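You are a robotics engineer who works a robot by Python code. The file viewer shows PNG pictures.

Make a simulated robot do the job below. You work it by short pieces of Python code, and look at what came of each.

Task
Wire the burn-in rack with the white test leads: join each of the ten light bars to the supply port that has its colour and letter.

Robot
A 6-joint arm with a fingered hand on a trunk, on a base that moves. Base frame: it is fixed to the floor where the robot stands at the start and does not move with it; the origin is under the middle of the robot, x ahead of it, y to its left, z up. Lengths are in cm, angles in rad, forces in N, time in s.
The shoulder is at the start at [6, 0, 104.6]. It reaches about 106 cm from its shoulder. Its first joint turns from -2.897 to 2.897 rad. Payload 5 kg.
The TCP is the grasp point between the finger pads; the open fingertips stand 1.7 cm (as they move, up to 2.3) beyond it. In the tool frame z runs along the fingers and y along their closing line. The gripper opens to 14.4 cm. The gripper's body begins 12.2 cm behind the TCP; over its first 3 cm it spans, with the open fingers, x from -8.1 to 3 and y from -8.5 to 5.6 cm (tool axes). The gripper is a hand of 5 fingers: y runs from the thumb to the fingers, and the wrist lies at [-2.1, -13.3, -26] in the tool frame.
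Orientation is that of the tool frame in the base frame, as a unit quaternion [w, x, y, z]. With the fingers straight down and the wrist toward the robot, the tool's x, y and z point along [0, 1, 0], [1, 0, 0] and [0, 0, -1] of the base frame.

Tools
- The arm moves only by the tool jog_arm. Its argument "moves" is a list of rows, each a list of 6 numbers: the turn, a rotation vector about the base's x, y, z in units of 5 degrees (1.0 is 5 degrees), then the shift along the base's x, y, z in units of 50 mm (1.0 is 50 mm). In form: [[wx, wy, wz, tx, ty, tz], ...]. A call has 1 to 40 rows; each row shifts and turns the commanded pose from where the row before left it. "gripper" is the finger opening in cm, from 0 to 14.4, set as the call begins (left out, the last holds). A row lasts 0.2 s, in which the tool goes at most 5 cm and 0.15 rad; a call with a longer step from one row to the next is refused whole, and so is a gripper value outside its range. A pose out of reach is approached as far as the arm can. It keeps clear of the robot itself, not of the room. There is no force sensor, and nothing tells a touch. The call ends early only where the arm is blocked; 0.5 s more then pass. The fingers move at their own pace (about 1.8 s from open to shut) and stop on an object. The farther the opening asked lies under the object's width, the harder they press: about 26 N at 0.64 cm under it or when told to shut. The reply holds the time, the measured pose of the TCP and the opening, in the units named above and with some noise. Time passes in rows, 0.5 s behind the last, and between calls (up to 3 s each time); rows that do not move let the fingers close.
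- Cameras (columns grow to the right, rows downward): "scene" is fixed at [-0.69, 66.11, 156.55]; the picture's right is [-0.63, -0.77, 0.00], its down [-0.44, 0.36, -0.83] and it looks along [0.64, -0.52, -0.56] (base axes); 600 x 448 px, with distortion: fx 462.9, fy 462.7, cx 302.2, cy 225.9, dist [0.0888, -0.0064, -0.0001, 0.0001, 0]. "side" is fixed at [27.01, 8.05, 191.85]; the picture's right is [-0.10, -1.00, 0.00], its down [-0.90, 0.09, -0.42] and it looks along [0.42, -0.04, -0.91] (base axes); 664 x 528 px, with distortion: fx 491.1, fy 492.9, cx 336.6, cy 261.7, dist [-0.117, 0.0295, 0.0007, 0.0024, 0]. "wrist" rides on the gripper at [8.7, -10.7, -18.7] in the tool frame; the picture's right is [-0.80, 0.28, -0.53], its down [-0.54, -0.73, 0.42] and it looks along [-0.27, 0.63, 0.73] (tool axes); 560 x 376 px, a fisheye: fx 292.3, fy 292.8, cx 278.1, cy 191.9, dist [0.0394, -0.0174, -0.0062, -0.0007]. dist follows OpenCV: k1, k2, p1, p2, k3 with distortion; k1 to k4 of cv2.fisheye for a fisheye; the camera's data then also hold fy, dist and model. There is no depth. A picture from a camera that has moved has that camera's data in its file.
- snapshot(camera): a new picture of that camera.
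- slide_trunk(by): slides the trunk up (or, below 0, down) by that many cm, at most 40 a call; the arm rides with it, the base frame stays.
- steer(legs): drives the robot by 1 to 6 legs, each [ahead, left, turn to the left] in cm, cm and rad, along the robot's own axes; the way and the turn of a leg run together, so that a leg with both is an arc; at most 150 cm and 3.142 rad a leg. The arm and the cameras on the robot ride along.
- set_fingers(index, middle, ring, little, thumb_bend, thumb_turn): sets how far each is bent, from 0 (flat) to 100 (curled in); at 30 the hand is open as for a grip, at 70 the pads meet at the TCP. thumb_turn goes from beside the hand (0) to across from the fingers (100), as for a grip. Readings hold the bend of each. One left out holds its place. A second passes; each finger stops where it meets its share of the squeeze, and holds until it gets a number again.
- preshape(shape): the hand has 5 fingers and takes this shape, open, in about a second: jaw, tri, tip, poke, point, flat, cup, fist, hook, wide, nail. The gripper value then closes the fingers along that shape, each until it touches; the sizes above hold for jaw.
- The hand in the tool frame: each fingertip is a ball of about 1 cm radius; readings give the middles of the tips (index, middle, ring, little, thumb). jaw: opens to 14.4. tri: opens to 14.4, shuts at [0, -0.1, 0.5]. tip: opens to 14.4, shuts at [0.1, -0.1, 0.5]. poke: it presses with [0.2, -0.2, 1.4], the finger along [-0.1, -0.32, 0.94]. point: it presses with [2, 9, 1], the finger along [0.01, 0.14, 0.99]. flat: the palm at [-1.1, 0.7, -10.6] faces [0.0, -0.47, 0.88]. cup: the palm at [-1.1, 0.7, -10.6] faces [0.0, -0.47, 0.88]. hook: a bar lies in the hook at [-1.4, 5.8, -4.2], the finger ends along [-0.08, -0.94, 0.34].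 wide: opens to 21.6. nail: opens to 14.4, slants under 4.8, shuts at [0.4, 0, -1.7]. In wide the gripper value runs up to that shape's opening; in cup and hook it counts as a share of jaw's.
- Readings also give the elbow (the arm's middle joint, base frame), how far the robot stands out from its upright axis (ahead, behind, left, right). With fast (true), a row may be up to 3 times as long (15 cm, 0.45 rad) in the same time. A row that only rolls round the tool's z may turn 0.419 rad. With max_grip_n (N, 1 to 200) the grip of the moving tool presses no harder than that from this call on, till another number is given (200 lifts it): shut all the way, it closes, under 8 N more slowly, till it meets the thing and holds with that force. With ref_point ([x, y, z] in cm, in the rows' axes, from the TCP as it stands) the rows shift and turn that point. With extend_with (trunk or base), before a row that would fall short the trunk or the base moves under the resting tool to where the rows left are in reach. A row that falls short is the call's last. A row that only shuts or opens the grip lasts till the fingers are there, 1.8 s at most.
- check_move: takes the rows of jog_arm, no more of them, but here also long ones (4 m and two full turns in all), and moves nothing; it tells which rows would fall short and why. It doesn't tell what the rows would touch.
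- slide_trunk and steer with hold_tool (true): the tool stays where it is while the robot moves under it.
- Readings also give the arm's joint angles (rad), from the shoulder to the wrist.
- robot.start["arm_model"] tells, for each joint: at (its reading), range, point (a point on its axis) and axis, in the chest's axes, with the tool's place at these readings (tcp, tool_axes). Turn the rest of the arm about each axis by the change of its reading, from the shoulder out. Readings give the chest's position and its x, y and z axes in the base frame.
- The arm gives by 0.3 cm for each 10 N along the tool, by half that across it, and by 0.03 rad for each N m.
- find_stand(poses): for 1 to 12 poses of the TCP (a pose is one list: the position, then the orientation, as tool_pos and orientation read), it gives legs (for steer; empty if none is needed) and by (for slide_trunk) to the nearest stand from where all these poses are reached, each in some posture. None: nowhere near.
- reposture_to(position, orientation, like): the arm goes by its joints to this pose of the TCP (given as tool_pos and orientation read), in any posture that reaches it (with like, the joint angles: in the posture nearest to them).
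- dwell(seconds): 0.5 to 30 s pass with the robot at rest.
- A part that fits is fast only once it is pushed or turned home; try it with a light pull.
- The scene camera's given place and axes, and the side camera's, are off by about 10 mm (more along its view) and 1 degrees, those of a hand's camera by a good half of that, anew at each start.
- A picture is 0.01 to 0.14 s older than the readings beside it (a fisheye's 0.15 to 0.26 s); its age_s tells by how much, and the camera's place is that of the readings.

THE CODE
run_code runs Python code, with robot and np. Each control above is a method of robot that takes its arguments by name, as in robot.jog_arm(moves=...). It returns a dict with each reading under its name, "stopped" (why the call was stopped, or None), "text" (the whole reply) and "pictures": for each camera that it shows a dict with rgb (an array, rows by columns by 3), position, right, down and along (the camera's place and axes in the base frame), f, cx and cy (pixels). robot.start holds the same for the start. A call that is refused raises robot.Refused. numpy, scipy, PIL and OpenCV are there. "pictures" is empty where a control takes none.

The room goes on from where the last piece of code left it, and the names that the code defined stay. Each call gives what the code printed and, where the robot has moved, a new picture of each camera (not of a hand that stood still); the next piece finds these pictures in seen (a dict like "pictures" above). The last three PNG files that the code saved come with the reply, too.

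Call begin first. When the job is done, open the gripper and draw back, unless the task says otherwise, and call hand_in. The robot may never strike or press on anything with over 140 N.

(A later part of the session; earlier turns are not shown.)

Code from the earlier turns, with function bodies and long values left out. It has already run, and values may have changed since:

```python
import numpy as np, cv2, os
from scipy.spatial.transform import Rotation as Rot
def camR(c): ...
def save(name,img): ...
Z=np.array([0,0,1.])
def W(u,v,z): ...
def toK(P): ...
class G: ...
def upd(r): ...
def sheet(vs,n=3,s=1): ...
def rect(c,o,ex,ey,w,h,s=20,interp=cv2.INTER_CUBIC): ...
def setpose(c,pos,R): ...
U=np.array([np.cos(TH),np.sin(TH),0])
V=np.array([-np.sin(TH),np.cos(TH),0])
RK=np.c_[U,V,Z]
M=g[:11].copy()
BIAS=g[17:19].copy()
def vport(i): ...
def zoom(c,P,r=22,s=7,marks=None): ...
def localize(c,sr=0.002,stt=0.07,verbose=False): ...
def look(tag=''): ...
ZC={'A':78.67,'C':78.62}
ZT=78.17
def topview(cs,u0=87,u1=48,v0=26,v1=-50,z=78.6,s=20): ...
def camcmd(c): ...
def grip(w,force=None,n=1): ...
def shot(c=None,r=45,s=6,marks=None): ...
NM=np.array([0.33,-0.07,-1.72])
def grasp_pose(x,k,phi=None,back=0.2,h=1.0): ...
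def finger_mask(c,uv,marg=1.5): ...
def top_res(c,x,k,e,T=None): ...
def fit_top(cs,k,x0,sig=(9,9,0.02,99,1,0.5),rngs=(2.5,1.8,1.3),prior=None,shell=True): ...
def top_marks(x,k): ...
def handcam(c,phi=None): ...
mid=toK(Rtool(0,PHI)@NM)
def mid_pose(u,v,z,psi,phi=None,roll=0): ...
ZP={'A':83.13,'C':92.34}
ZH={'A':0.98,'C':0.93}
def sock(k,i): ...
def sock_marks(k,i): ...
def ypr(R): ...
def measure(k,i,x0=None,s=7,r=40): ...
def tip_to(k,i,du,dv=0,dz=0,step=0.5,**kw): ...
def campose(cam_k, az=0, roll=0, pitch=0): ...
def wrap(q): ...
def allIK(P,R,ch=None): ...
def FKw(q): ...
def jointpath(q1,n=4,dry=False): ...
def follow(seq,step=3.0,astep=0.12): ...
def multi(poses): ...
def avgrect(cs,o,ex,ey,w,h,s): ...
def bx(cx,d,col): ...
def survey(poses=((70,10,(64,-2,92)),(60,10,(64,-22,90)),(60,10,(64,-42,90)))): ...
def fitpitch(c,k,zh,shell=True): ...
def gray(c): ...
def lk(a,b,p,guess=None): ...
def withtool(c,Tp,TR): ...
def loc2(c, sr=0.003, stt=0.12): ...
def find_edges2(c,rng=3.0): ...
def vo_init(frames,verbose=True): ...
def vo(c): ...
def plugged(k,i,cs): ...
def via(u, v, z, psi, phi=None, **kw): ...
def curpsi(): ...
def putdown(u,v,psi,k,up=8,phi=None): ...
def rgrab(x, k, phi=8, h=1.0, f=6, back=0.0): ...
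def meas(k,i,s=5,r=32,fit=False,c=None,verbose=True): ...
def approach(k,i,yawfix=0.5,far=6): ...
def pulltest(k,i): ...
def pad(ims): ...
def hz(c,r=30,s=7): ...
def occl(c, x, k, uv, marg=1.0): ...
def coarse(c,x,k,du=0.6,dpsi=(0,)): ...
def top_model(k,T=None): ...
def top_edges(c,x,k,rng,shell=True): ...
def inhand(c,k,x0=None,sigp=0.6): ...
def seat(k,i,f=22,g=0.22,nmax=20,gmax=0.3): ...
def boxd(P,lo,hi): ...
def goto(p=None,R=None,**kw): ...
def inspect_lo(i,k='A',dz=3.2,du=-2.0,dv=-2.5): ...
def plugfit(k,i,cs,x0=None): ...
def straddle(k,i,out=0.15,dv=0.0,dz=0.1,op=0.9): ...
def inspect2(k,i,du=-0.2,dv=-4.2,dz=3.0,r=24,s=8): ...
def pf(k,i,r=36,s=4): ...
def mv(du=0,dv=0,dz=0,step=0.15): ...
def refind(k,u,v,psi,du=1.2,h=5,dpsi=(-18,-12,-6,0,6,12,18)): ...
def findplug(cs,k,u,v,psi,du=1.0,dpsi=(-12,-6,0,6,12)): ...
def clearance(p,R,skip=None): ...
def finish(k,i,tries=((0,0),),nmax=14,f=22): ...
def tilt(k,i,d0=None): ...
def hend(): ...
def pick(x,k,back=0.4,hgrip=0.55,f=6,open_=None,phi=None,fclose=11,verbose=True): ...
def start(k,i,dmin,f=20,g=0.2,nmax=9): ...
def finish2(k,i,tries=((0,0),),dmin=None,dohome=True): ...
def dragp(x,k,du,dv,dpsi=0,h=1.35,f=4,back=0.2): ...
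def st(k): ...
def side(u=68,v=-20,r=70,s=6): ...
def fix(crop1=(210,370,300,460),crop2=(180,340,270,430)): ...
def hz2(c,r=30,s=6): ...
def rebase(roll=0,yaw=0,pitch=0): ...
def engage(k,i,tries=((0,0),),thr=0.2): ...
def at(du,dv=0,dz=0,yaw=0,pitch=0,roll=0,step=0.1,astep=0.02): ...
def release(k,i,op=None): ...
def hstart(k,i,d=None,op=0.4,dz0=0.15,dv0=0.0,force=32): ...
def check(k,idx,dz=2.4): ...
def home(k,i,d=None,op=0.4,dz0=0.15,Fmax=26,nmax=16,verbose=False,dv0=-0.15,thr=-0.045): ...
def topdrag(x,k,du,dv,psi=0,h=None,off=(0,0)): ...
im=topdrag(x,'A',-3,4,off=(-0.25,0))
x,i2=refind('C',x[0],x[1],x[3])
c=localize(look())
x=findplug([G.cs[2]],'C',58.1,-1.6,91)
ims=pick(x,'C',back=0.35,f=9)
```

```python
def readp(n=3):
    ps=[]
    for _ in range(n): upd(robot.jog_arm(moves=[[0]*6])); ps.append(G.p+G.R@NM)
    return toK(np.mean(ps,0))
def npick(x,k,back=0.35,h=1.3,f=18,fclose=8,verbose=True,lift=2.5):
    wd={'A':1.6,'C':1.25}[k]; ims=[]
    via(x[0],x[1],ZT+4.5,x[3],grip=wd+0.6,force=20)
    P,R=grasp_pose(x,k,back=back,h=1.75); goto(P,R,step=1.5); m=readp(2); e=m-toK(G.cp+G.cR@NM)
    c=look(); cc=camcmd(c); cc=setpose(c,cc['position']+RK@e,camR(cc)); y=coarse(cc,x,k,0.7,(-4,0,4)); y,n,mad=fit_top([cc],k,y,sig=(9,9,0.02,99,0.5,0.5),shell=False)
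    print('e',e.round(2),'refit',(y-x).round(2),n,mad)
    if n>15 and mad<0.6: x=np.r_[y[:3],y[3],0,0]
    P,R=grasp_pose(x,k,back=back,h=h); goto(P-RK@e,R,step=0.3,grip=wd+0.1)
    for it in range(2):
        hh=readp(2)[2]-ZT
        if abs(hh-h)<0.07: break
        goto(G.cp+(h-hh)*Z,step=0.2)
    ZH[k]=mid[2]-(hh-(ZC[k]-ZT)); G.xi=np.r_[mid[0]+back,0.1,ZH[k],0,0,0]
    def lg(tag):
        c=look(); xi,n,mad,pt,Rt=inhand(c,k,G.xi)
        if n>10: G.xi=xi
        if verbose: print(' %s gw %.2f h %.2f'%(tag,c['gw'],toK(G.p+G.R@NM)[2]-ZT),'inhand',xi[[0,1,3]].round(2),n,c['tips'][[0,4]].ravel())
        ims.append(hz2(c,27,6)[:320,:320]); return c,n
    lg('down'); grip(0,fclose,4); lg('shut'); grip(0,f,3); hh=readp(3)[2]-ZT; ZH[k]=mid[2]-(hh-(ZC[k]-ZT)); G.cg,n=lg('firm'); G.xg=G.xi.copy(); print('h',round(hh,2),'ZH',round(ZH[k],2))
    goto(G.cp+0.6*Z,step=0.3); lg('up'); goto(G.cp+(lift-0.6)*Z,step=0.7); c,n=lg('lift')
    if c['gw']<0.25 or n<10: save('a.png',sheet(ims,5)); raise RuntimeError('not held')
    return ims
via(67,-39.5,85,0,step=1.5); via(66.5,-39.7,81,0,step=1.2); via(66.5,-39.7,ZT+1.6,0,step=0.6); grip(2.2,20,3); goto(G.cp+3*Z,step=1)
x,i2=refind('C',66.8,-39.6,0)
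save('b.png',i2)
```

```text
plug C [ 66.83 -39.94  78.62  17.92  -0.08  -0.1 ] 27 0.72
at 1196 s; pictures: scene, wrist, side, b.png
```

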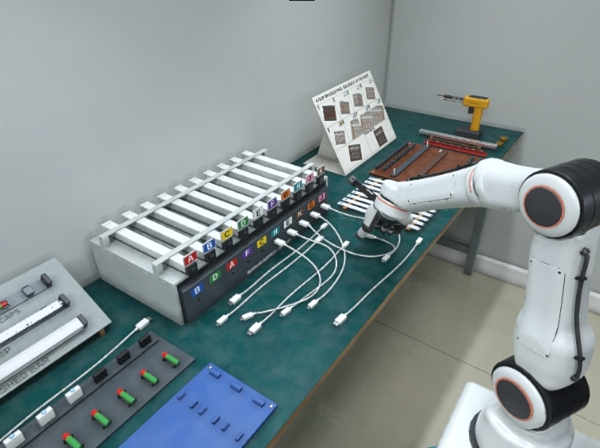

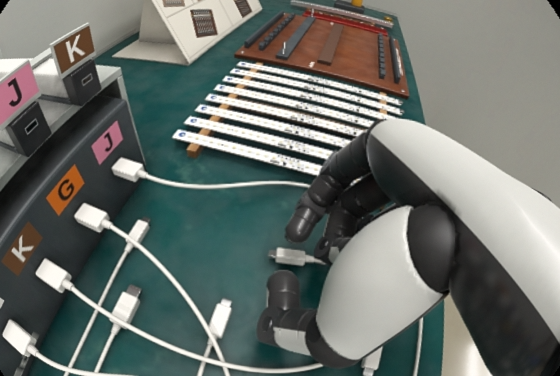

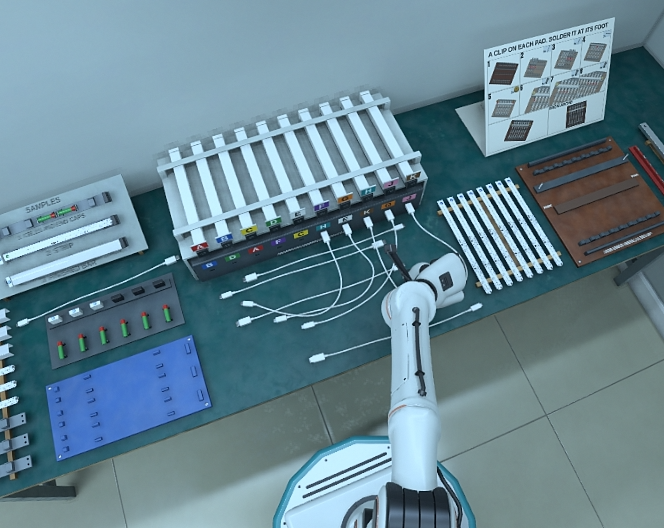

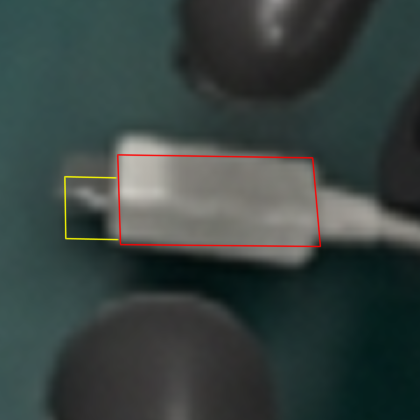

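```python
via(66.6,-40.6,ZT+4,17,grip=3.2,force=20); via(66.6,-40.6,ZT+1.7,17,step=1); ims=[shot(r=40,s=5)]
for dv in (1.0,1.5,2.0):
    via(66.6+0.29*dv,-40.6-0.96*dv,ZT+1.7,17,step=0.3); ims.append(shot(r=40,s=5))
goto(G.cp+3*Z,step=1.5)
x,i2=refind('C',67.1,-40.9,17)
save('b.png',sheet(pad(ims+[i2]),5))
```

```text
gw 3.03 tips [ 0.31  2.69 -1.64  0.3  -2.65 -1.79] read-cmd [-0.538  0.3   -0.276]
gw 3.03 tips [ 0.31  2.69 -1.64  0.3  -2.65 -1.79] read-cmd [-0.384  0.366 -0.266]
gw 3.03 tips [ 0.31  2.69 -1.64  0.3  -2.65 -1.79] read-cmd [-0.467  0.146 -0.176]
gw 3.03 tips [ 0.31  2.69 -1.64  0.3  -2.65 -1.79] read-cmd [-0.463  0.41  -0.156]
t: 1201.6
tool_pos: [75.65, -23.33, 81.06]
orientation: [-0.063, 0.933, 0.262, 0.237]
grip_width: 3.03
shape: nail
bend: [71.0, 93.0, 95.0, 96.0, 48.0, 100.0]
fingertips: [[0.31, 2.69, -1.64], [-1.34, -0.57, -6.77], [-3.53, -1.0, -7.96], [-5.06, -1.25, -8.75], [0.3, -2.65, -1.79]]
joint angles: [0.712, 0.119, 0.0, 2.007, -0.188, 0.253, 0.808]
elbow: [22.77, -3.92, 121.31]
joints allow a turn about the tool's z of: [3.491, 0.0]
trunk travel left (down, up): [-27.5, 31.5]
robot x, y, heading: [9.57, -2.03, 0.287]
stands out: [59.4, 31.9, 31.9, 47.6]
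chest position: [9.78, -2.43, 86.56]
chest axes: [[0.9599, 0.2804, -0.0006], [-0.2804, 0.9599, 0.0005], [0.0007, -0.0003, 1.0]]
Traceback (most recent call last):
  File "code139", line 4, in <module>
    goto(G.cp+3*Z,step=1.5)
    ~~~~^^^^^^^^^^^^^^^^^^^
  File "code76", line 19, in goto
    return _goto(p,R,**kw)
  File "code27", line 21, in goto
    print(r['text']); raise RuntimeError('off target %s %s'%(toK(e),ea))
                      ^^^^^^^^^^^^^^^^^^^^^^^^^^^^^^^^^^^^^^^^^^^^^^^^^^
RuntimeError: off target [-0.628  0.372 -0.136] [-0.002 -0.009 -0.012]
at 1202 s; pictures: scene, wrist, side
```

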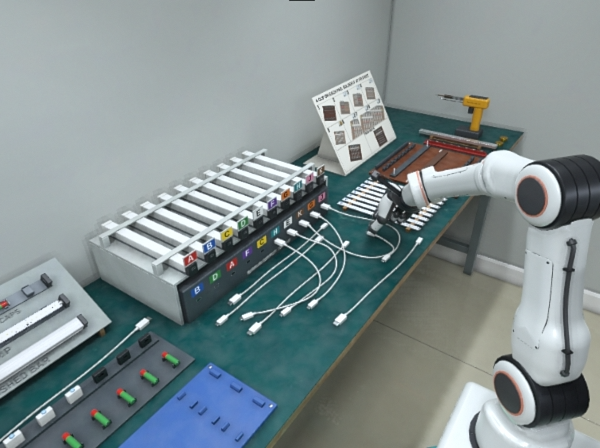

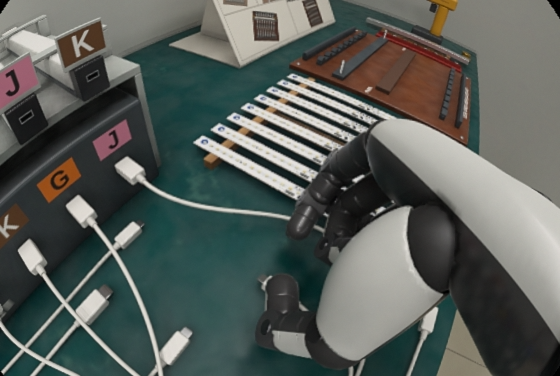

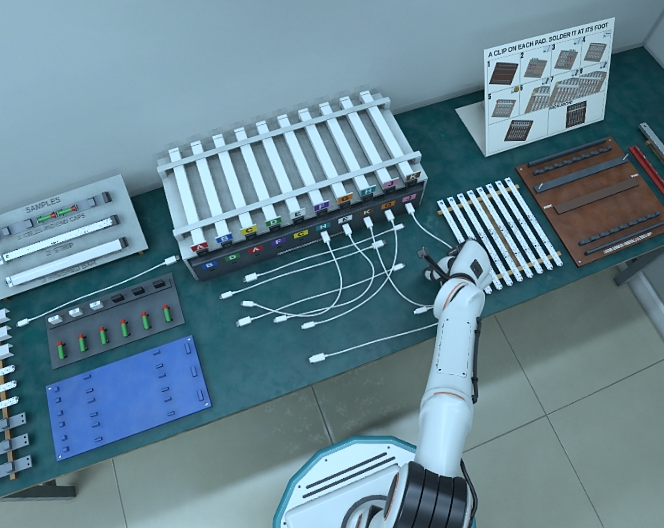

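```python
def resync(n=6):
    ps=[];rs=[]
    for _ in range(n): upd(robot.jog_arm(moves=[[0]*6])); ps.append(G.p.copy()); rs.append(G.R.copy())
    p=np.mean(ps,0); R=Rot.from_matrix(np.array(rs)).mean().as_matrix()
    print('resync',toK(p-G.cp).round(2),np.degrees(toK(Rot.from_matrix(R@G.cR.T).as_rotvec())).round(2),'sd',np.std(ps,0).round(3)); G.cp=p; G.cR=R
via(68,-39.5,ZT+5,0,tol=1.2); resync()
x,i2=refind('C',67.1,-41.3,10,du=1.5)
save('b.png',sheet(pad(ims+[i2]),5))
```

```text
resync [-0.44  0.1  -0.16] [-0.26 -0.57 -0.53] sd [0.005 0.004 0.   ]
plug C [ 66.49 -41.13  78.62  -2.89   0.03  -0.  ] 27 0.14
at 1206 s; pictures: scene, wrist, side
```

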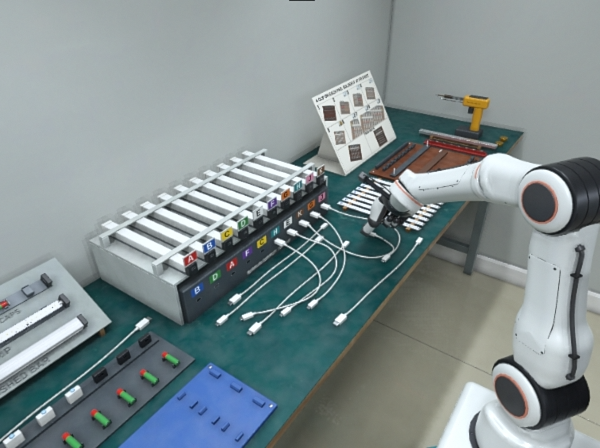

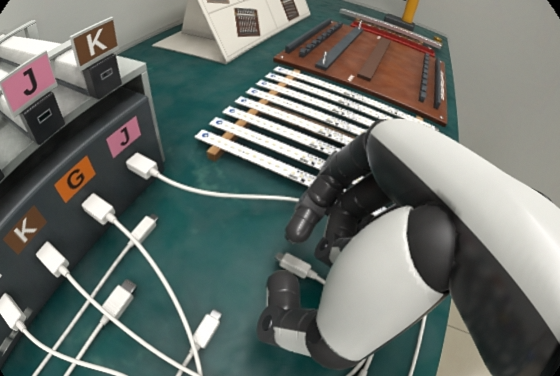

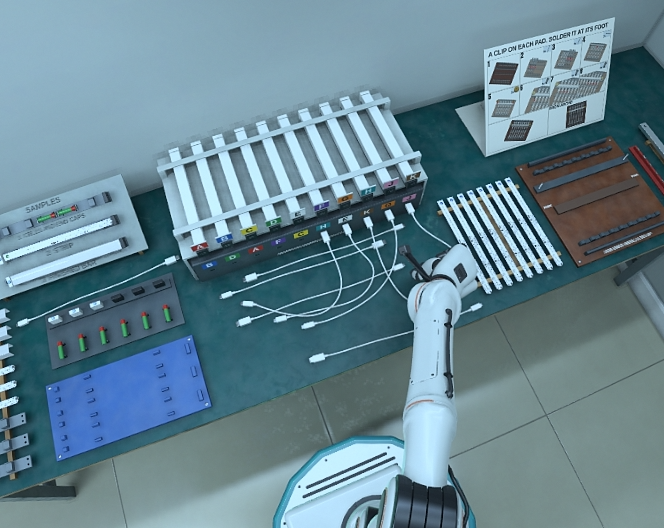

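```python
save('a.png',i2)
N=len(G.views)
for c in G.views[N-32:]: print(c['id'],toK(c['tp']-c['cp']).round(2),np.degrees(toK(Rot.from_matrix(c['tR']@c['cR'].T).as_rotvec())).round(2),toK(c['cp']).round(0))
```

```text
649 [-0.15  0.33 -0.21] [-0.34 -0.08 -0.35] [ 80. -23.  84.]
650 [-0.08  0.17 -0.14] [-0.26 -0.1  -0.21] [ 80. -29.  84.]
651 [-0.08  0.17 -0.14] [-0.26 -0.1  -0.21] [ 80. -29.  84.]
652 [-0.17  0.31 -0.29] [-0.21  0.01 -0.32] [ 80. -35.  84.]
653 [-0.17  0.31 -0.29] [-0.21  0.01 -0.32] [ 80. -35.  84.]
654 [-0.22  0.12 -0.17] [-0.23 -0.1  -0.32] [ 80. -41.  84.]
655 [-0.22  0.12 -0.17] [-0.23 -0.1  -0.32] [ 80. -41.  84.]
656 [-0.28  0.15 -0.13] [ 0.19 -0.77 -0.02] [ 62. -42.  94.]
657 [-0.06  0.35 -0.19] [ 0.16 -0.41 -0.08] [ 60. -22.  94.]
658 [-0.22  0.19 -0.45] [-0.2  -0.46 -0.17] [60. -2. 94.]
659 [-0.12  0.32  0.24] [-0.32 -0.56 -0.21] [56. -1. 78.]
660 [-0.27  0.35 -0.37] [-0.06 -0.27  0.16] [62. -2. 92.]
661 [-0.18  0.22 -0.28] [-0.54  0.34 -0.39] [ 57. -42.  81.]
662 [-0.44  0.21 -0.13] [ 0.21 -0.51 -0.09] [62. -2. 92.]
663 [-0.38  0.05 -0.23] [ 0.4  -0.45 -0.14] [58. -2. 78.]
664 [-0.36  0.05  0.32] [ 0.34 -0.42 -0.26] [59. -2. 77.]
665 [-0.36  0.17  0.33] [ 0.18 -0.23 -0.3 ] [59. -2. 77.]
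666 [-0.34  0.19  0.37] [ 0.25 -0.35 -0.17] [59. -2. 77.]
667 [-0.44  0.09  0.18] [ 0.25 -0.35 -0.17] [59. -2. 77.]
668 [-0.44  0.11  0.  ] [ 0.25 -0.35 -0.17] [59. -2. 77.]
669 [-0.56  0.11 -0.17] [ 0.27 -0.38 -0.08] [59. -2. 78.]
670 [-0.45  0.13 -0.01] [ 0.27 -0.38 -0.08] [59. -2. 80.]
671 [-0.38  0.04 -0.1 ] [ 0.59 -0.56 -0.45] [60. -7. 85.]
672 [-0.37  0.29 -0.12] [-0.23 -0.63 -0.29] [ 64. -22.  89.]
673 [-0.48  0.16 -0.18] [-0.2  -0.38 -0.38] [ 71. -35.  91.]
674 [-0.43  0.21 -0.04] [-0.52 -0.42 -0.27] [ 74. -40.  92.]
675 [-0.56  0.2  -0.08] [-0.61 -0.41 -0.4 ] [ 67. -38.  81.]
676 [-0.54  0.3  -0.28] [-0.31 -0.49 -0.47] [ 67. -41.  78.]
677 [-0.38  0.37 -0.27] [-0.28 -0.38 -0.57] [ 67. -41.  78.]
678 [-0.47  0.15 -0.18] [-0.31 -0.49 -0.47] [ 68. -42.  78.]
679 [-0.46  0.41 -0.16] [-0.31 -0.49 -0.47] [ 68. -42.  78.]
680 [-0.05 -0.01  0.1 ] [-0.17  0.13  0.13] [ 67. -39.  81.]
at 1206 s; pictures: a.png
```

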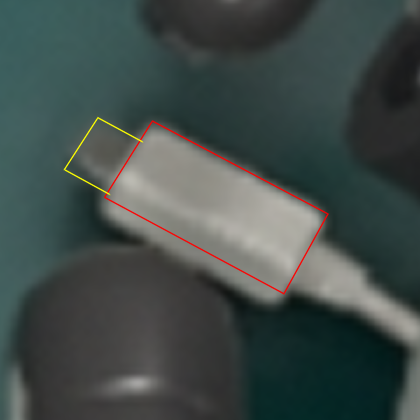

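```python
G.cp=G.cp+0.15*V
_via=via
def via(u,v,z,psi,phi=None,**kw):
    _via(u,v,z,psi,phi,**kw)
    if z>ZT+4.2 and u<77 and kw.get('step',3)>=1.5:     # free air: let my record follow the readings slowly
        G.cp=G.cp+0.2*(G.p-G.cp); G.cR=Rot.from_rotvec(0.2*Rot.from_matrix(G.R@G.cR.T).as_rotvec()).as_matrix()@G.cR
ims=[]
for p in [(61,-47,85,0),(62,-44,84,60),(68,-35,83,-40)]:
    via(*p); robot.dwell(seconds=0.5); c=camcmd(look()); print(toK(c['position']).round(1)); ims.append(zoom(c,W(66.5,-41.1,78.6),30,7))
save('a.png',sheet(ims,3))
```

```text
[ 61.1 -37.  104. ]
[ 53.4 -39.  102.9]
[ 74.5 -27.4 101.9]
at 1215 s; pictures: scene, wrist, side, a.png
```

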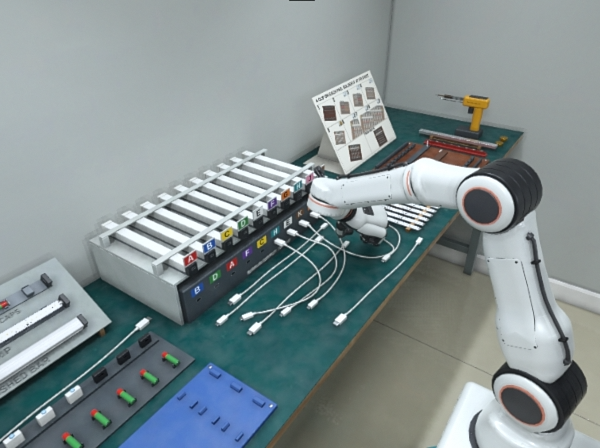

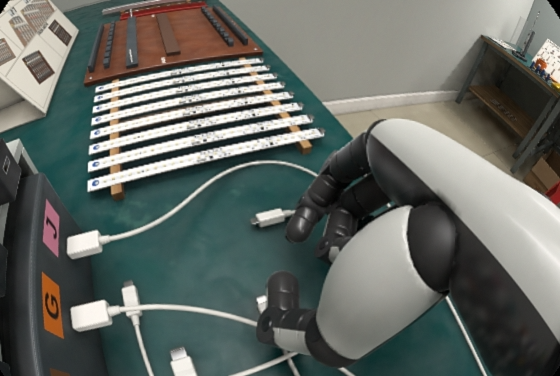

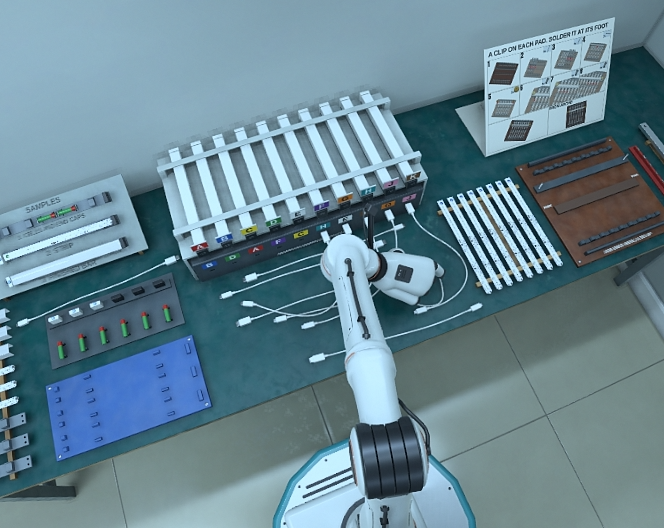

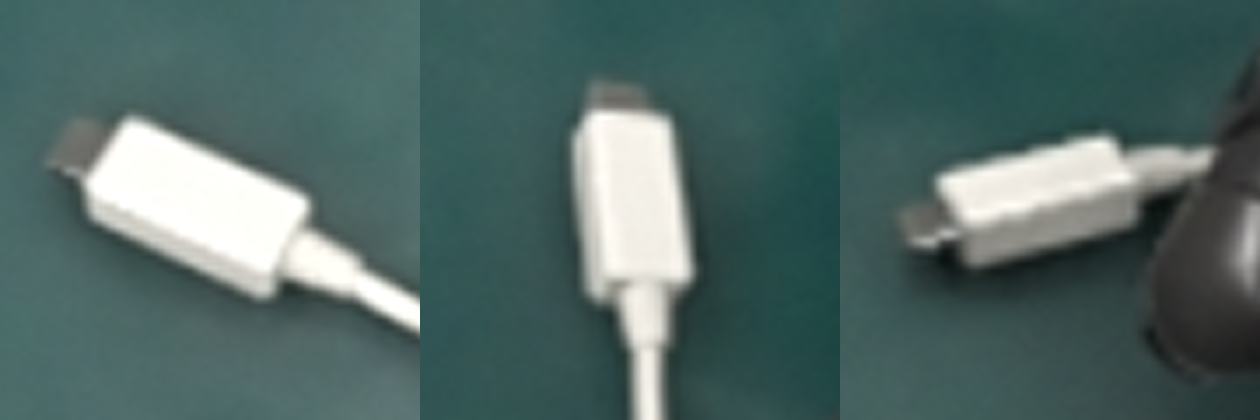

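```python
def npick(x,k,back=0.35,h=1.3,f=18,fclose=8,verbose=True,lift=2.5,refit=True):
    wd={'A':1.6,'C':1.25}[k]; ims=[]; es=[]
    def E(): es.append(toK(G.p-G.cp)); return np.mean(es[-4:],0)
    via(x[0],x[1],ZT+4.1,x[3],grip=wd+0.8,force=20); E()
    P,R=grasp_pose(x,k,back=back,h=2.4); goto(P,R,step=1.5); E()
    P,R=grasp_pose(x,k,back=back,h=1.75); goto(P,R,step=0.7); e=E(); robot.dwell(seconds=0.5)
    c=look(); cc=camcmd(c); cc=setpose(c,cc['position']+RK@e,camR(cc)); y=coarse(cc,x,k,0.7,(-4,0,4)); y,n,mad=fit_top([cc],k,y,sig=(9,9,0.02,99,0.5,0.5),shell=False)
    print('e',e.round(2),'refit',(y-x).round(2),n,mad)
    if n>15 and mad<0.6 and refit: x=np.r_[y[:3],y[3],0,0]
    P,R=grasp_pose(x,k,back=back,h=h); goto(P-RK@e,R,step=0.3,grip=wd+0.3); hs=[toK(G.p+G.R@NM)[2]-ZT,h]
    ZH[k]=mid[2]-(np.mean(hs)-(ZC[k]-ZT)); G.xi=np.r_[mid[0]+back,0.1,ZH[k],0,0,0]
    def lg(tag):
        c=look(); xi,n,mad,pt,Rt=inhand(c,k,G.xi); hh=toK(G.p+G.R@NM)[2]-ZT
        if n>10: G.xi=xi
        if verbose: print(' %s gw %.2f h %.2f'%(tag,c['gw'],hh),'inhand',xi[[0,1,3]].round(2),n,c['tips'][[0,4]].ravel())
        ims.append(hz2(c,27,6)[:320,:320]); return c,n,hh
    lg('down'); grip(0,fclose,4); hs.append(lg('shut')[2]); grip(0,f,3); G.cg,n,hh=lg('firm'); hs.append(hh); ZH[k]=mid[2]-(np.mean(hs)-(ZC[k]-ZT)); G.xg=G.xi.copy(); print('h',np.round(hs,2),'ZH',round(ZH[k],2))
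    goto(G.cp+0.6*Z,step=0.3); lg('up'); goto(G.cp+(lift-0.6)*Z,step=0.7); c,n,hh=lg('lift')
    if c['gw']<0.25 or n<10: save('a.png',sheet(ims,3)); raise RuntimeError('not held')
    return ims
x=np.array([66.5,-41.05,78.62,-3,0,0])
ims=npick(x,'C',h=1.25,refit=False)
save('a.png',sheet(ims,3))
```

```text
e [-0.08 -0.01 -0.07] refit [-0.01 -0.13  0.    0.23 -0.02 -0.  ] 28 0.12
 down gw 1.46 h 1.29 inhand [-0.22 -0.07 -0.78] 20 [ 0.44  1.44 -1.68  0.28 -1.57 -1.85]
 shut gw 0.68 h 1.32 inhand [-0.22  0.14  0.86] 21 [ 0.44  1.25 -1.58  0.36 -1.52 -1.8 ]
 firm gw 0.66 h 1.32 inhand [-0.2   0.13  1.19] 20 [ 0.51  1.32 -1.57  0.36 -1.52 -1.8 ]
h [1.29 1.25 1.32 1.32] ZH 0.83
 up gw 0.67 h 1.93 inhand [-0.2   0.12  1.05] 23 [ 0.51  1.32 -1.57  0.36 -1.52 -1.8 ]
 lift gw 0.67 h 3.84 inhand [-0.2   0.12  0.73] 22 [ 0.51  1.32 -1.57  0.36 -1.52 -1.8 ]
at 1224 s; pictures: scene, wrist, side, a.png
```

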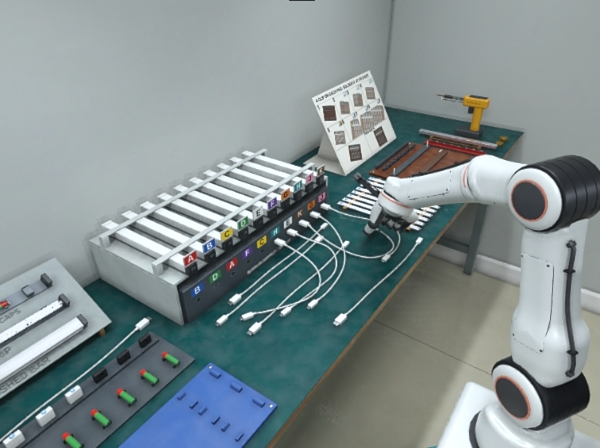

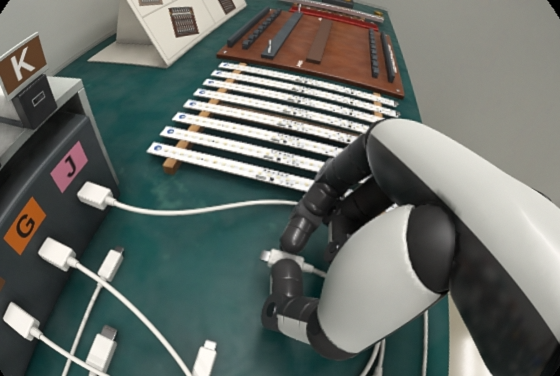

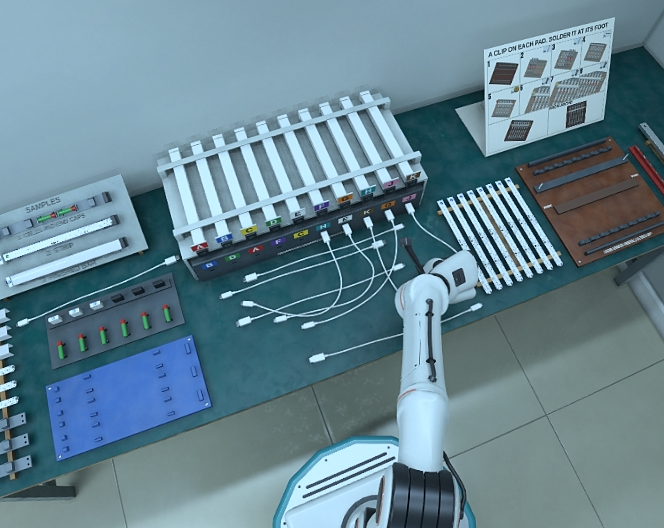

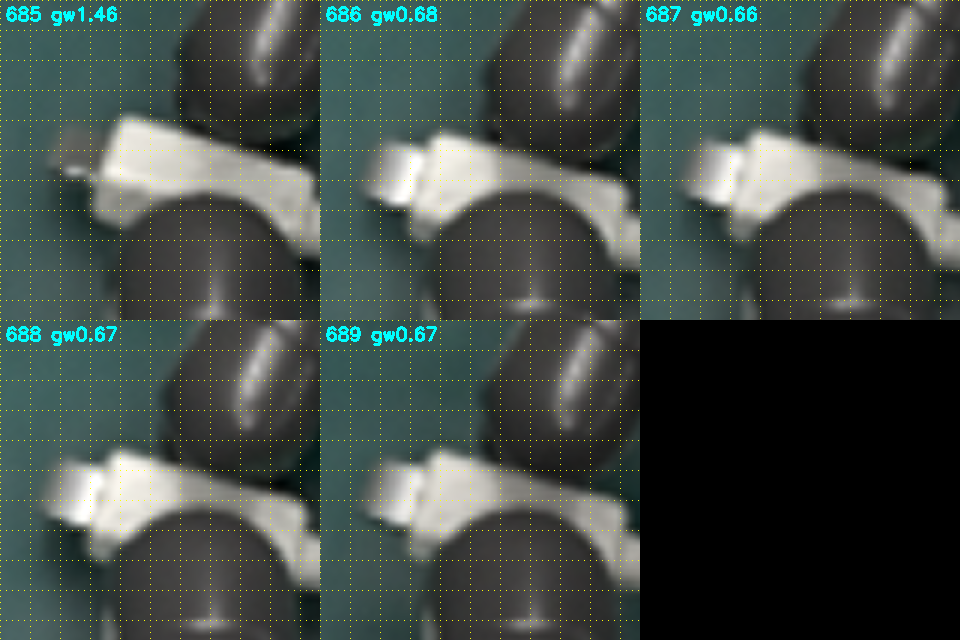

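```python
for i in (685,686,687):
    c=localize(G.views[i]); m=toK(c['Tp']+c['TR']@NM); print(m.round(2),'h',round(m[2]-ZT,2),np.degrees(toK(Rot.from_matrix(c['TR']@c['cR'].T).as_rotvec())).round(2))
ims=[]
for p in [(69,-40,87,0),(73,-40.5,93,0)]:
    via(*p,step=1.5); ims.append(hz2(st('C'),27,6)[:320,:320])
ims.append(approach('C',9)); ims.append(hz2(G.views[-1],27,6)[:320,:320])
save('a.png',sheet(pad(ims),4))
```

```text
[ 66.18 -41.05  79.47] h 1.3 [-0.26  0.25  0.34]
[ 66.16 -41.    79.59] h 1.42 [-0.25  0.36  0.36]
[ 66.14 -40.99  79.59] h 1.42 [-0.25  0.37  0.35]
gw 0.6 inhand [-0.18  0.11  1.87] 23 [ 0.51  1.32 -1.57  0.36 -1.52 -1.8 ]
gw 0.6 inhand [-0.17  0.11  1.8 ] 24 [ 0.51  1.32 -1.57  0.36 -1.52 -1.8 ]
inhand [-0.16  0.09  0.83 -0.3   0.   -0.01] 22 0.27 gw 0.6
vo 111 off [-0.09 -0.02 -0.15] [-0.26 -0.17  0.09]
 cmd [-0.5 -0.   0. ] give [ 0.04 -0.    0.  ] 111 | hand [-0.15  0.1  -1.03] 22 | tip [-0.54 -0.04 -0.15]
at 1235 s; pictures: scene, wrist, side, a.png
```

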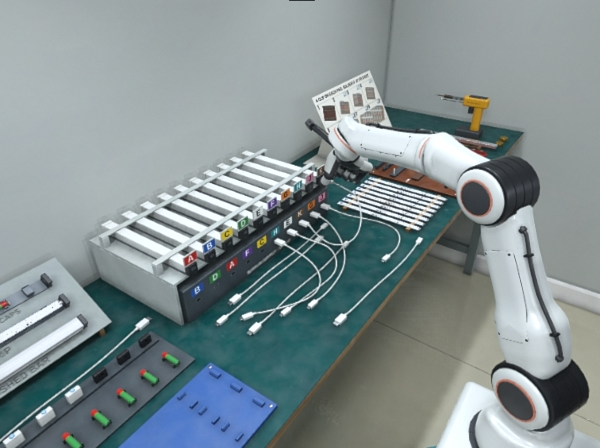

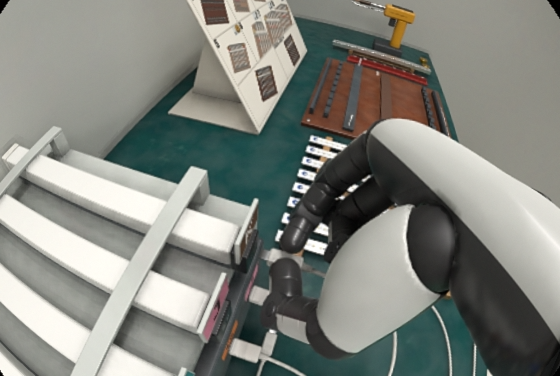

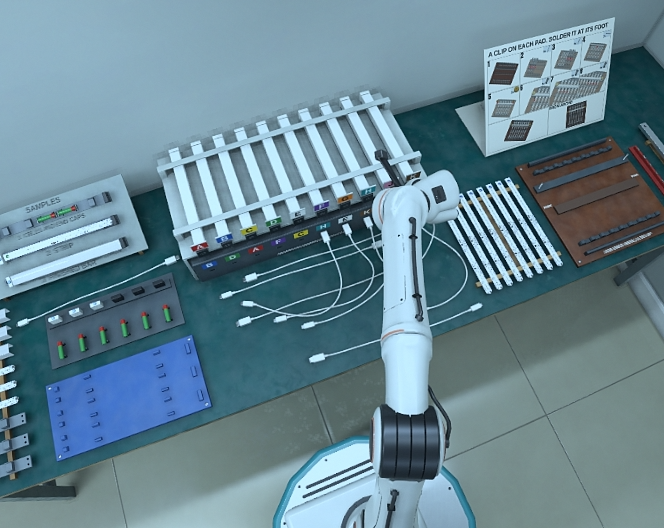

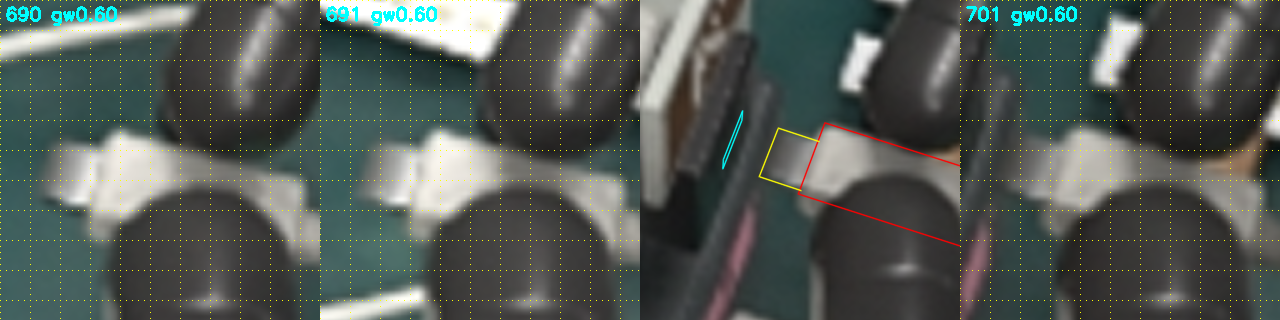

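```python
ZH['C']=0.75
ims=[]
for i in (691,692,693,694):
    c=localize(G.views[i]); ims.append(zoom(c,W(*sock('C',9)),16,10)); 
for i in (691,692,693,694):
    c=localize(G.views[i]); ims.append(zoom(c,W(*sock('C',9)),16,10,sock_marks('C',9))); print(toK(c['Tp']-c['cp']).round(2))
save('a.png',sheet(ims,4))
```

```text
[-0.27  0.02  0.18]
[-0.26  0.02  0.18]
[-0.2   0.04 -0.  ]
[-0.15 -0.02 -0.18]
at 1235 s; pictures: a.png
```

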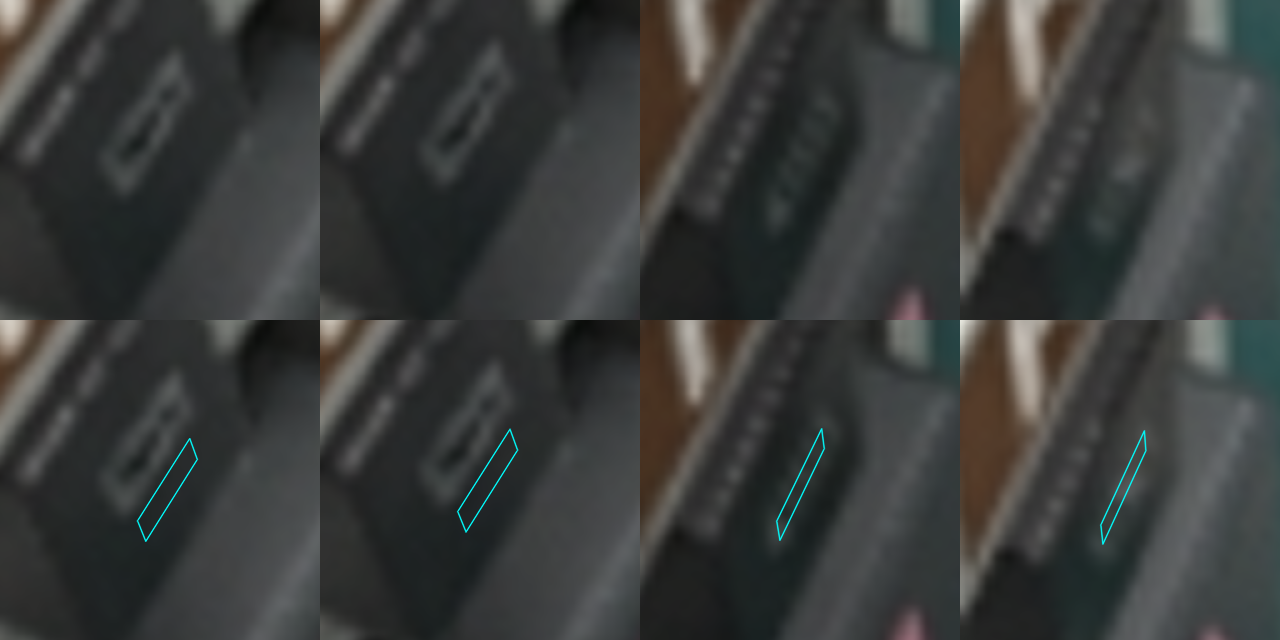

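```python
print(M,BIAS)
ims=[]
for i in (692,693):
    for fn in (camcmd,localize,loc2):
        c=fn(G.views[i]); ims.append(zoom(c,W(84,-38,92),50,4,sock_marks('C',9)+sock_marks('C',8)+sock_marks('C',7)))
save('a.png',sheet(ims,3))
```

```text
[  0.261 -14.583   5.8    84.418  94.943  84.007  86.029   3.547   2.172   3.581   2.193] [0.149 0.235]
at 1235 s; pictures: a.png
```

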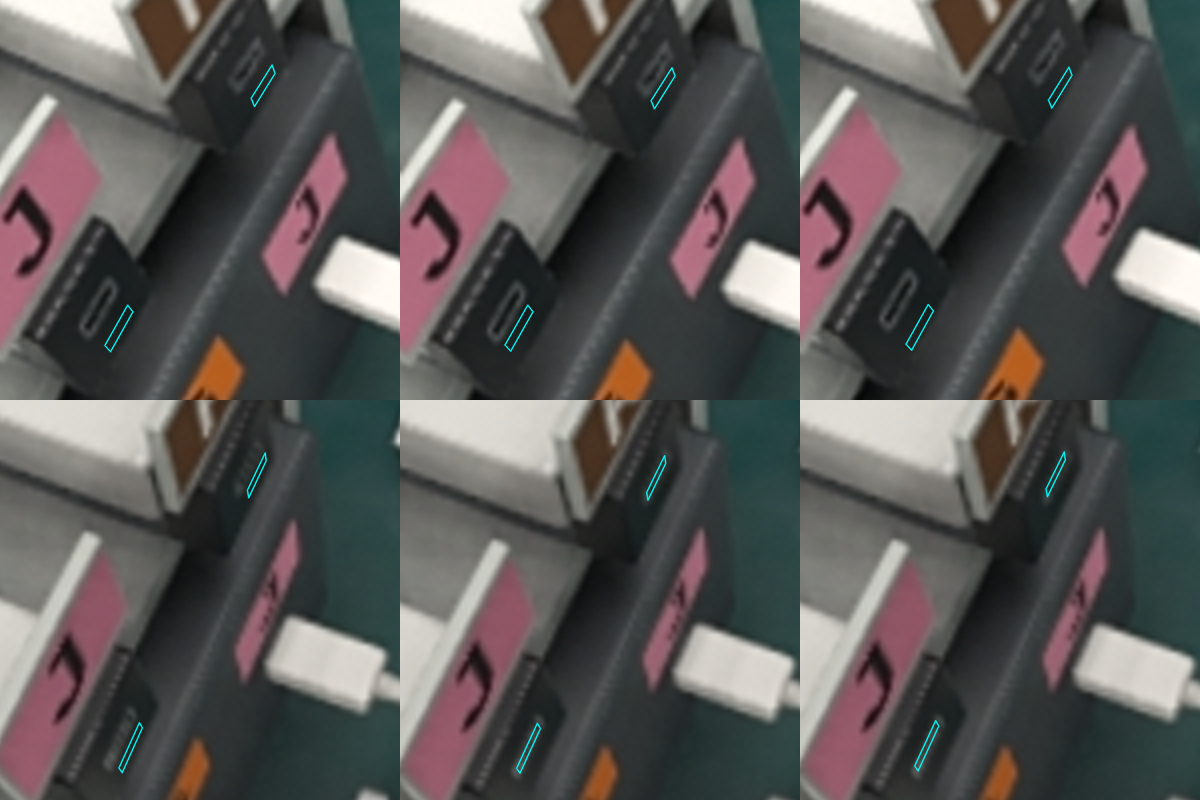

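```python
G.xi[2]=ZH['C']
ok,b=engage('C',9,((0,0.02),),thr=0.17)
print(ok); save('a.png',sheet(pad(b+[hz2(G.views[-1],27,6)[:320,:320]]),2))
```

```text
try 0 0.02
 cmd [-0.4  -0.    0.02] give [-0.02  0.06  0.02] 107 | hand [-0.18  0.08  1.2 ] 28 | tip [-0.47  0.11 -0.04]
 cmd [-0.3  -0.    0.02] give [ 0.03  0.06 -0.  ] 109 | hand [-0.18  0.07  1.46] 26 | tip [-0.28  0.04 -0.02]
 cmd [-0.25  0.    0.02] give [-0.01  0.08 -0.01] 109 | hand [-0.19  0.07  1.47] 26 | tip [-0.28  0.03 -0.  ]
 cmd [-0.05  0.    0.02] give [-0.05  0.1  -0.06] 111 | hand [-0.18  0.07  4.32] 25 | tip [-0.09  0.12 -0.03]
 cmd [ 0.07 -0.    0.02] give [-0.07  0.05 -0.  ] 109 | hand [-0.2   0.1   5.02] 24 | tip [-0.02  0.12  0.03]
 cmd [0.16 0.   0.02] give [-0.    0.06  0.07] 103 | hand [-0.26  0.09  8.01] 24 | tip [0.06 0.22 0.1 ]
tipped [-0.07  0.01 -0.    6.54 -0.01 -0.06]
False
at 1240 s; pictures: scene, wrist, side, a.png
```

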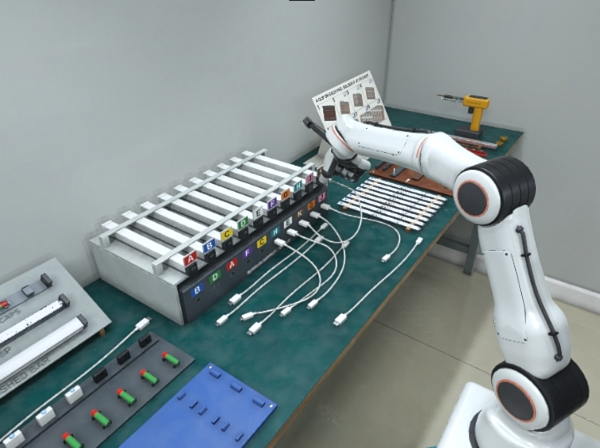

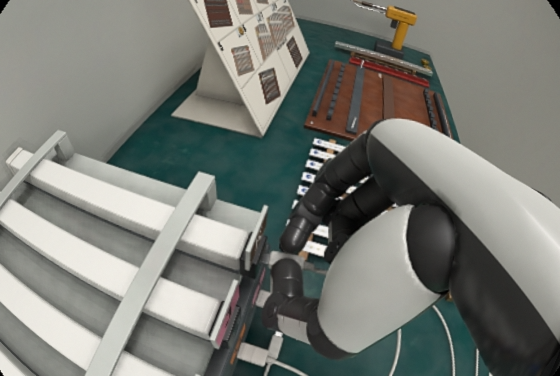

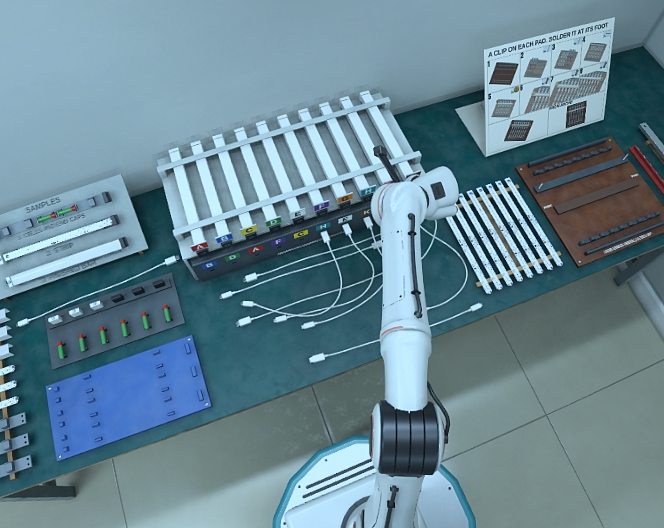

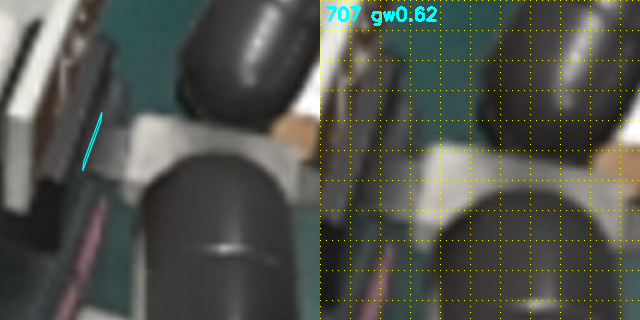

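```python
def gam(im,g=0.6): return (255*(im/255.)**g).astype(np.uint8)
ims=[]
for i in range(702,708):
    c=vo(G.views[i]); x,n,mad,pt,Rt=inhand(c,'C',G.xi if i>705 else np.r_[-0.18,0.07,0.75,1.5,0,0]); pw=c['Tp']+c['TR']@pt; xw=np.r_[toK(pw),ypr(c['TR']@Rt)]
    ims.append(gam(zoom(c,W(*sock('C',9))-0.9*U,22,9,sock_marks('C',9)+(top_marks(xw,'C') if i in (702,707) else []))))
save('a.png',sheet(ims,3))
```

```text
at 1240 s; pictures: a.png
```

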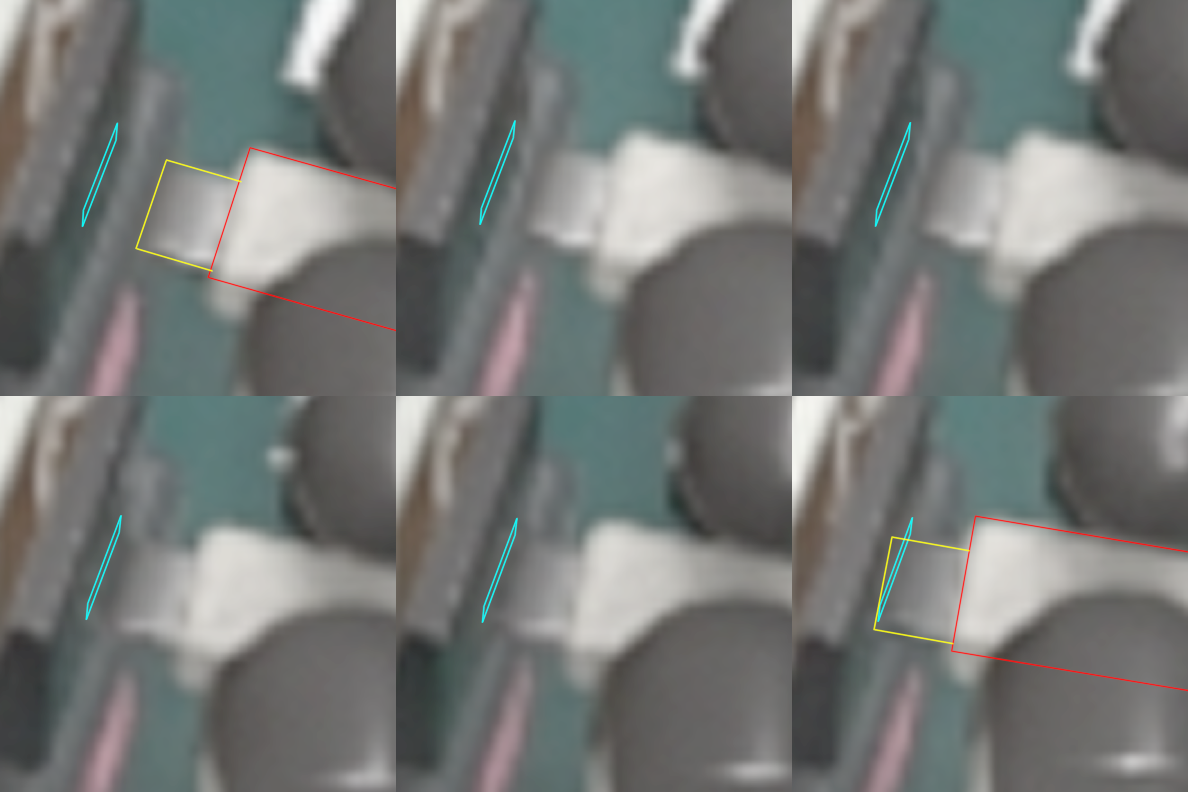

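```python
at(-0.5,0,0.02); im=meas('C',9)
ims=[]
for c in (G.cs[0],G.cs[1]):
  for i in (7,9) if c is G.cs[0] else (5,7):
    a=gam(rect(c,W(84.0,vport(i)+2.5,96.5),-V,-Z,5,7,60)).copy()
    for z in np.arange(90,96.1,1): y=int((96.5-z)*60); cv2.line(a,(0,y),(15,y),(255,255,0)); cv2.putText(a,'%d'%z,(17,y+4),0,0.45,(255,255,0))
    cv2.drawMarker(a,(150,int((96.5-ZP['C'])*60)),(0,255,255),0,8); ims.append(a); print(toK(c['position']).round(1),c['n'],c['mad'])
save('a.png',sheet(ims,4))
```

```text
cmd [-0.5  -0.    0.02] give [0.08 0.02 0.01] 105 | hand [-0.23  0.11  1.64] 26 | tip [-0.46 -0.02  0.04]
[ 55.6 -31.8 113.5] 148 0.21793560264528028
[ 55.6 -31.8 113.5] 148 0.21793560264528028
[ 52.8 -11.1 113. ] 215 0.18158135052495827
[ 52.8 -11.1 113. ] 215 0.18158135052495827
at 1242 s; pictures: scene, wrist, side, a.png
```

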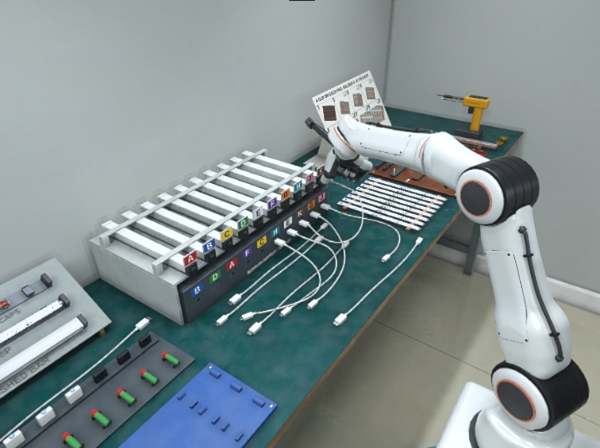

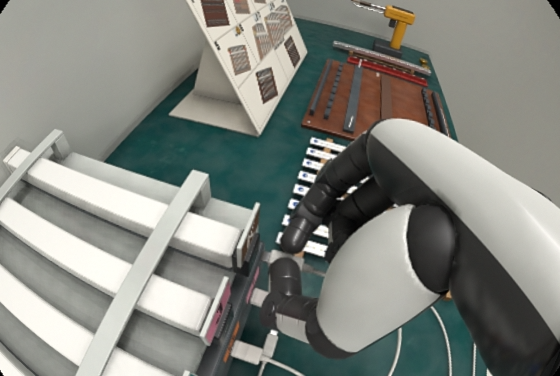

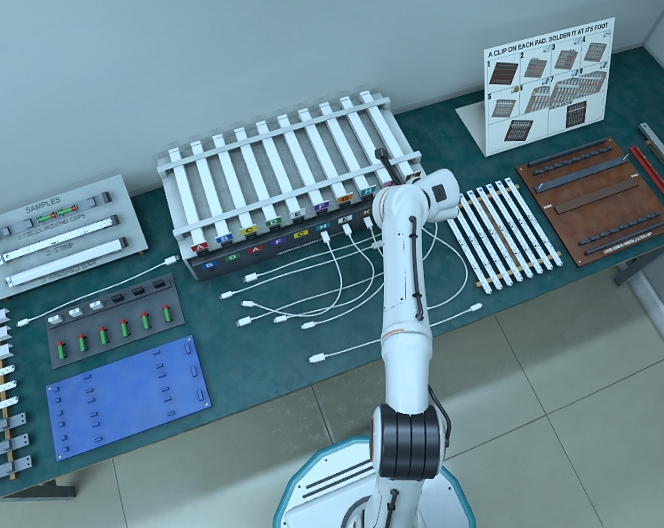

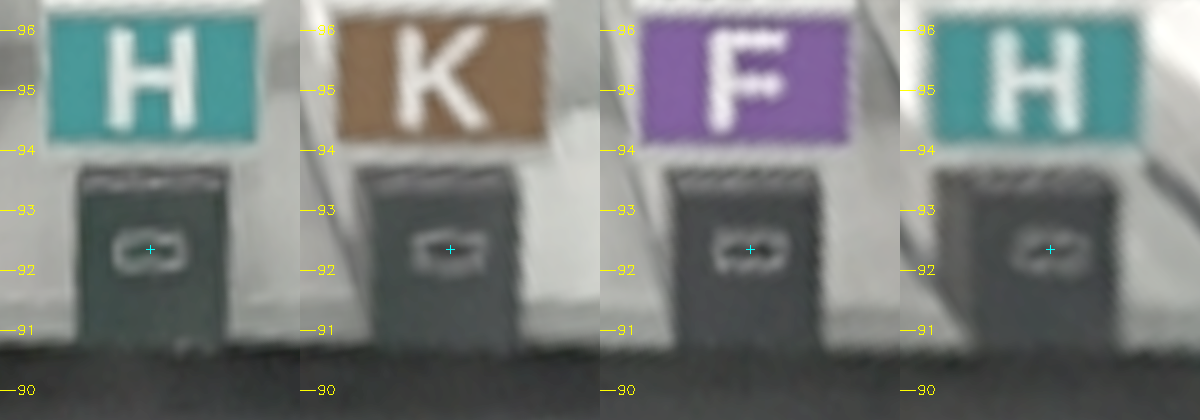

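```python
ZP['C']=92.32
def peck(k,i,dv,dz,ds=(-0.15,-0.05,0.05,0.15,0.24,0.32),thr=0.2,ylim=4.5):
    print('peck',dv,dz); at(-0.42,dv,dz); ims=[]
    for du in (-0.34,-0.3,-0.27):
        at(du,dv,dz); meas(k,i,verbose=False); e=G.m['off'][1:]-np.array([dv,dz])
        if G.m['n']<10: print('lost'); return None,ims
        G.p0=G.p0-RK@np.r_[0.6*(G.m['depth']-du),0.6*e]
        if np.abs(e).max()<0.035: break
    x0=G.m['x'].copy(); log=[]
    for d in ds:
        at(d,dv,dz); im=meas(k,i,verbose=False); dx=G.m['x']-x0; o=G.m['off']
        log.append('%.2f:(%.2f %.2f %.2f y%.1f g%.2f)'%(d,o[0],o[1],o[2],dx[3],G.m['give'][0]))
        if abs(dx[3])>ylim or d-o[0]>0.24 or G.m['n']<10 or o[0]>thr+0.04: break
    print('  ',' '.join(log)); ok=G.m['depth']>thr and abs(dx[3])<=ylim
    return ok,[gam(im)]
ims=[]
for t in (0.15,0.3,-0.15):
    ok,b=peck('C',9,0.4*t,t); ims+=b
    if ok or ok is None: break
save('a.png',sheet(ims,3))
```

```text
peck 0.06 0.15
   -0.15:(-0.17 0.25 0.14 y-0.8 g-0.03) -0.05:(-0.14 0.15 0.12 y-0.8 g-0.10) 0.05:(-0.02 0.17 0.09 y-0.1 g-0.07) 0.15:(-0.04 0.20 0.17 y-0.0 g-0.15) 0.24:(0.08 0.25 0.17 y2.6 g-0.07) 0.32:(0.09 0.23 0.16 y4.1 g-0.16)
peck 0.12 0.3
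   -0.15:(-0.26 0.11 0.25 y-0.0 g-0.07) -0.05:(-0.13 0.11 0.32 y-0.3 g-0.03) 0.05:(-0.05 0.14 0.30 y0.6 g-0.06) 0.15:(-0.01 0.16 0.30 y1.9 g-0.12) 0.24:(0.12 0.11 0.30 y0.0 g-0.06) 0.32:(0.15 0.27 0.45 y6.4 g-0.05)
peck -0.06 -0.15
   -0.15:(-0.17 0.08 -0.15 y0.0 g0.06) -0.05:(-0.09 0.07 -0.18 y1.1 g0.05) 0.05:(0.01 0.02 -0.18 y0.3 g0.04) 0.15:(-0.01 0.04 -0.20 y4.9 g0.03)
at 1262 s; pictures: scene, wrist, side, a.png
```

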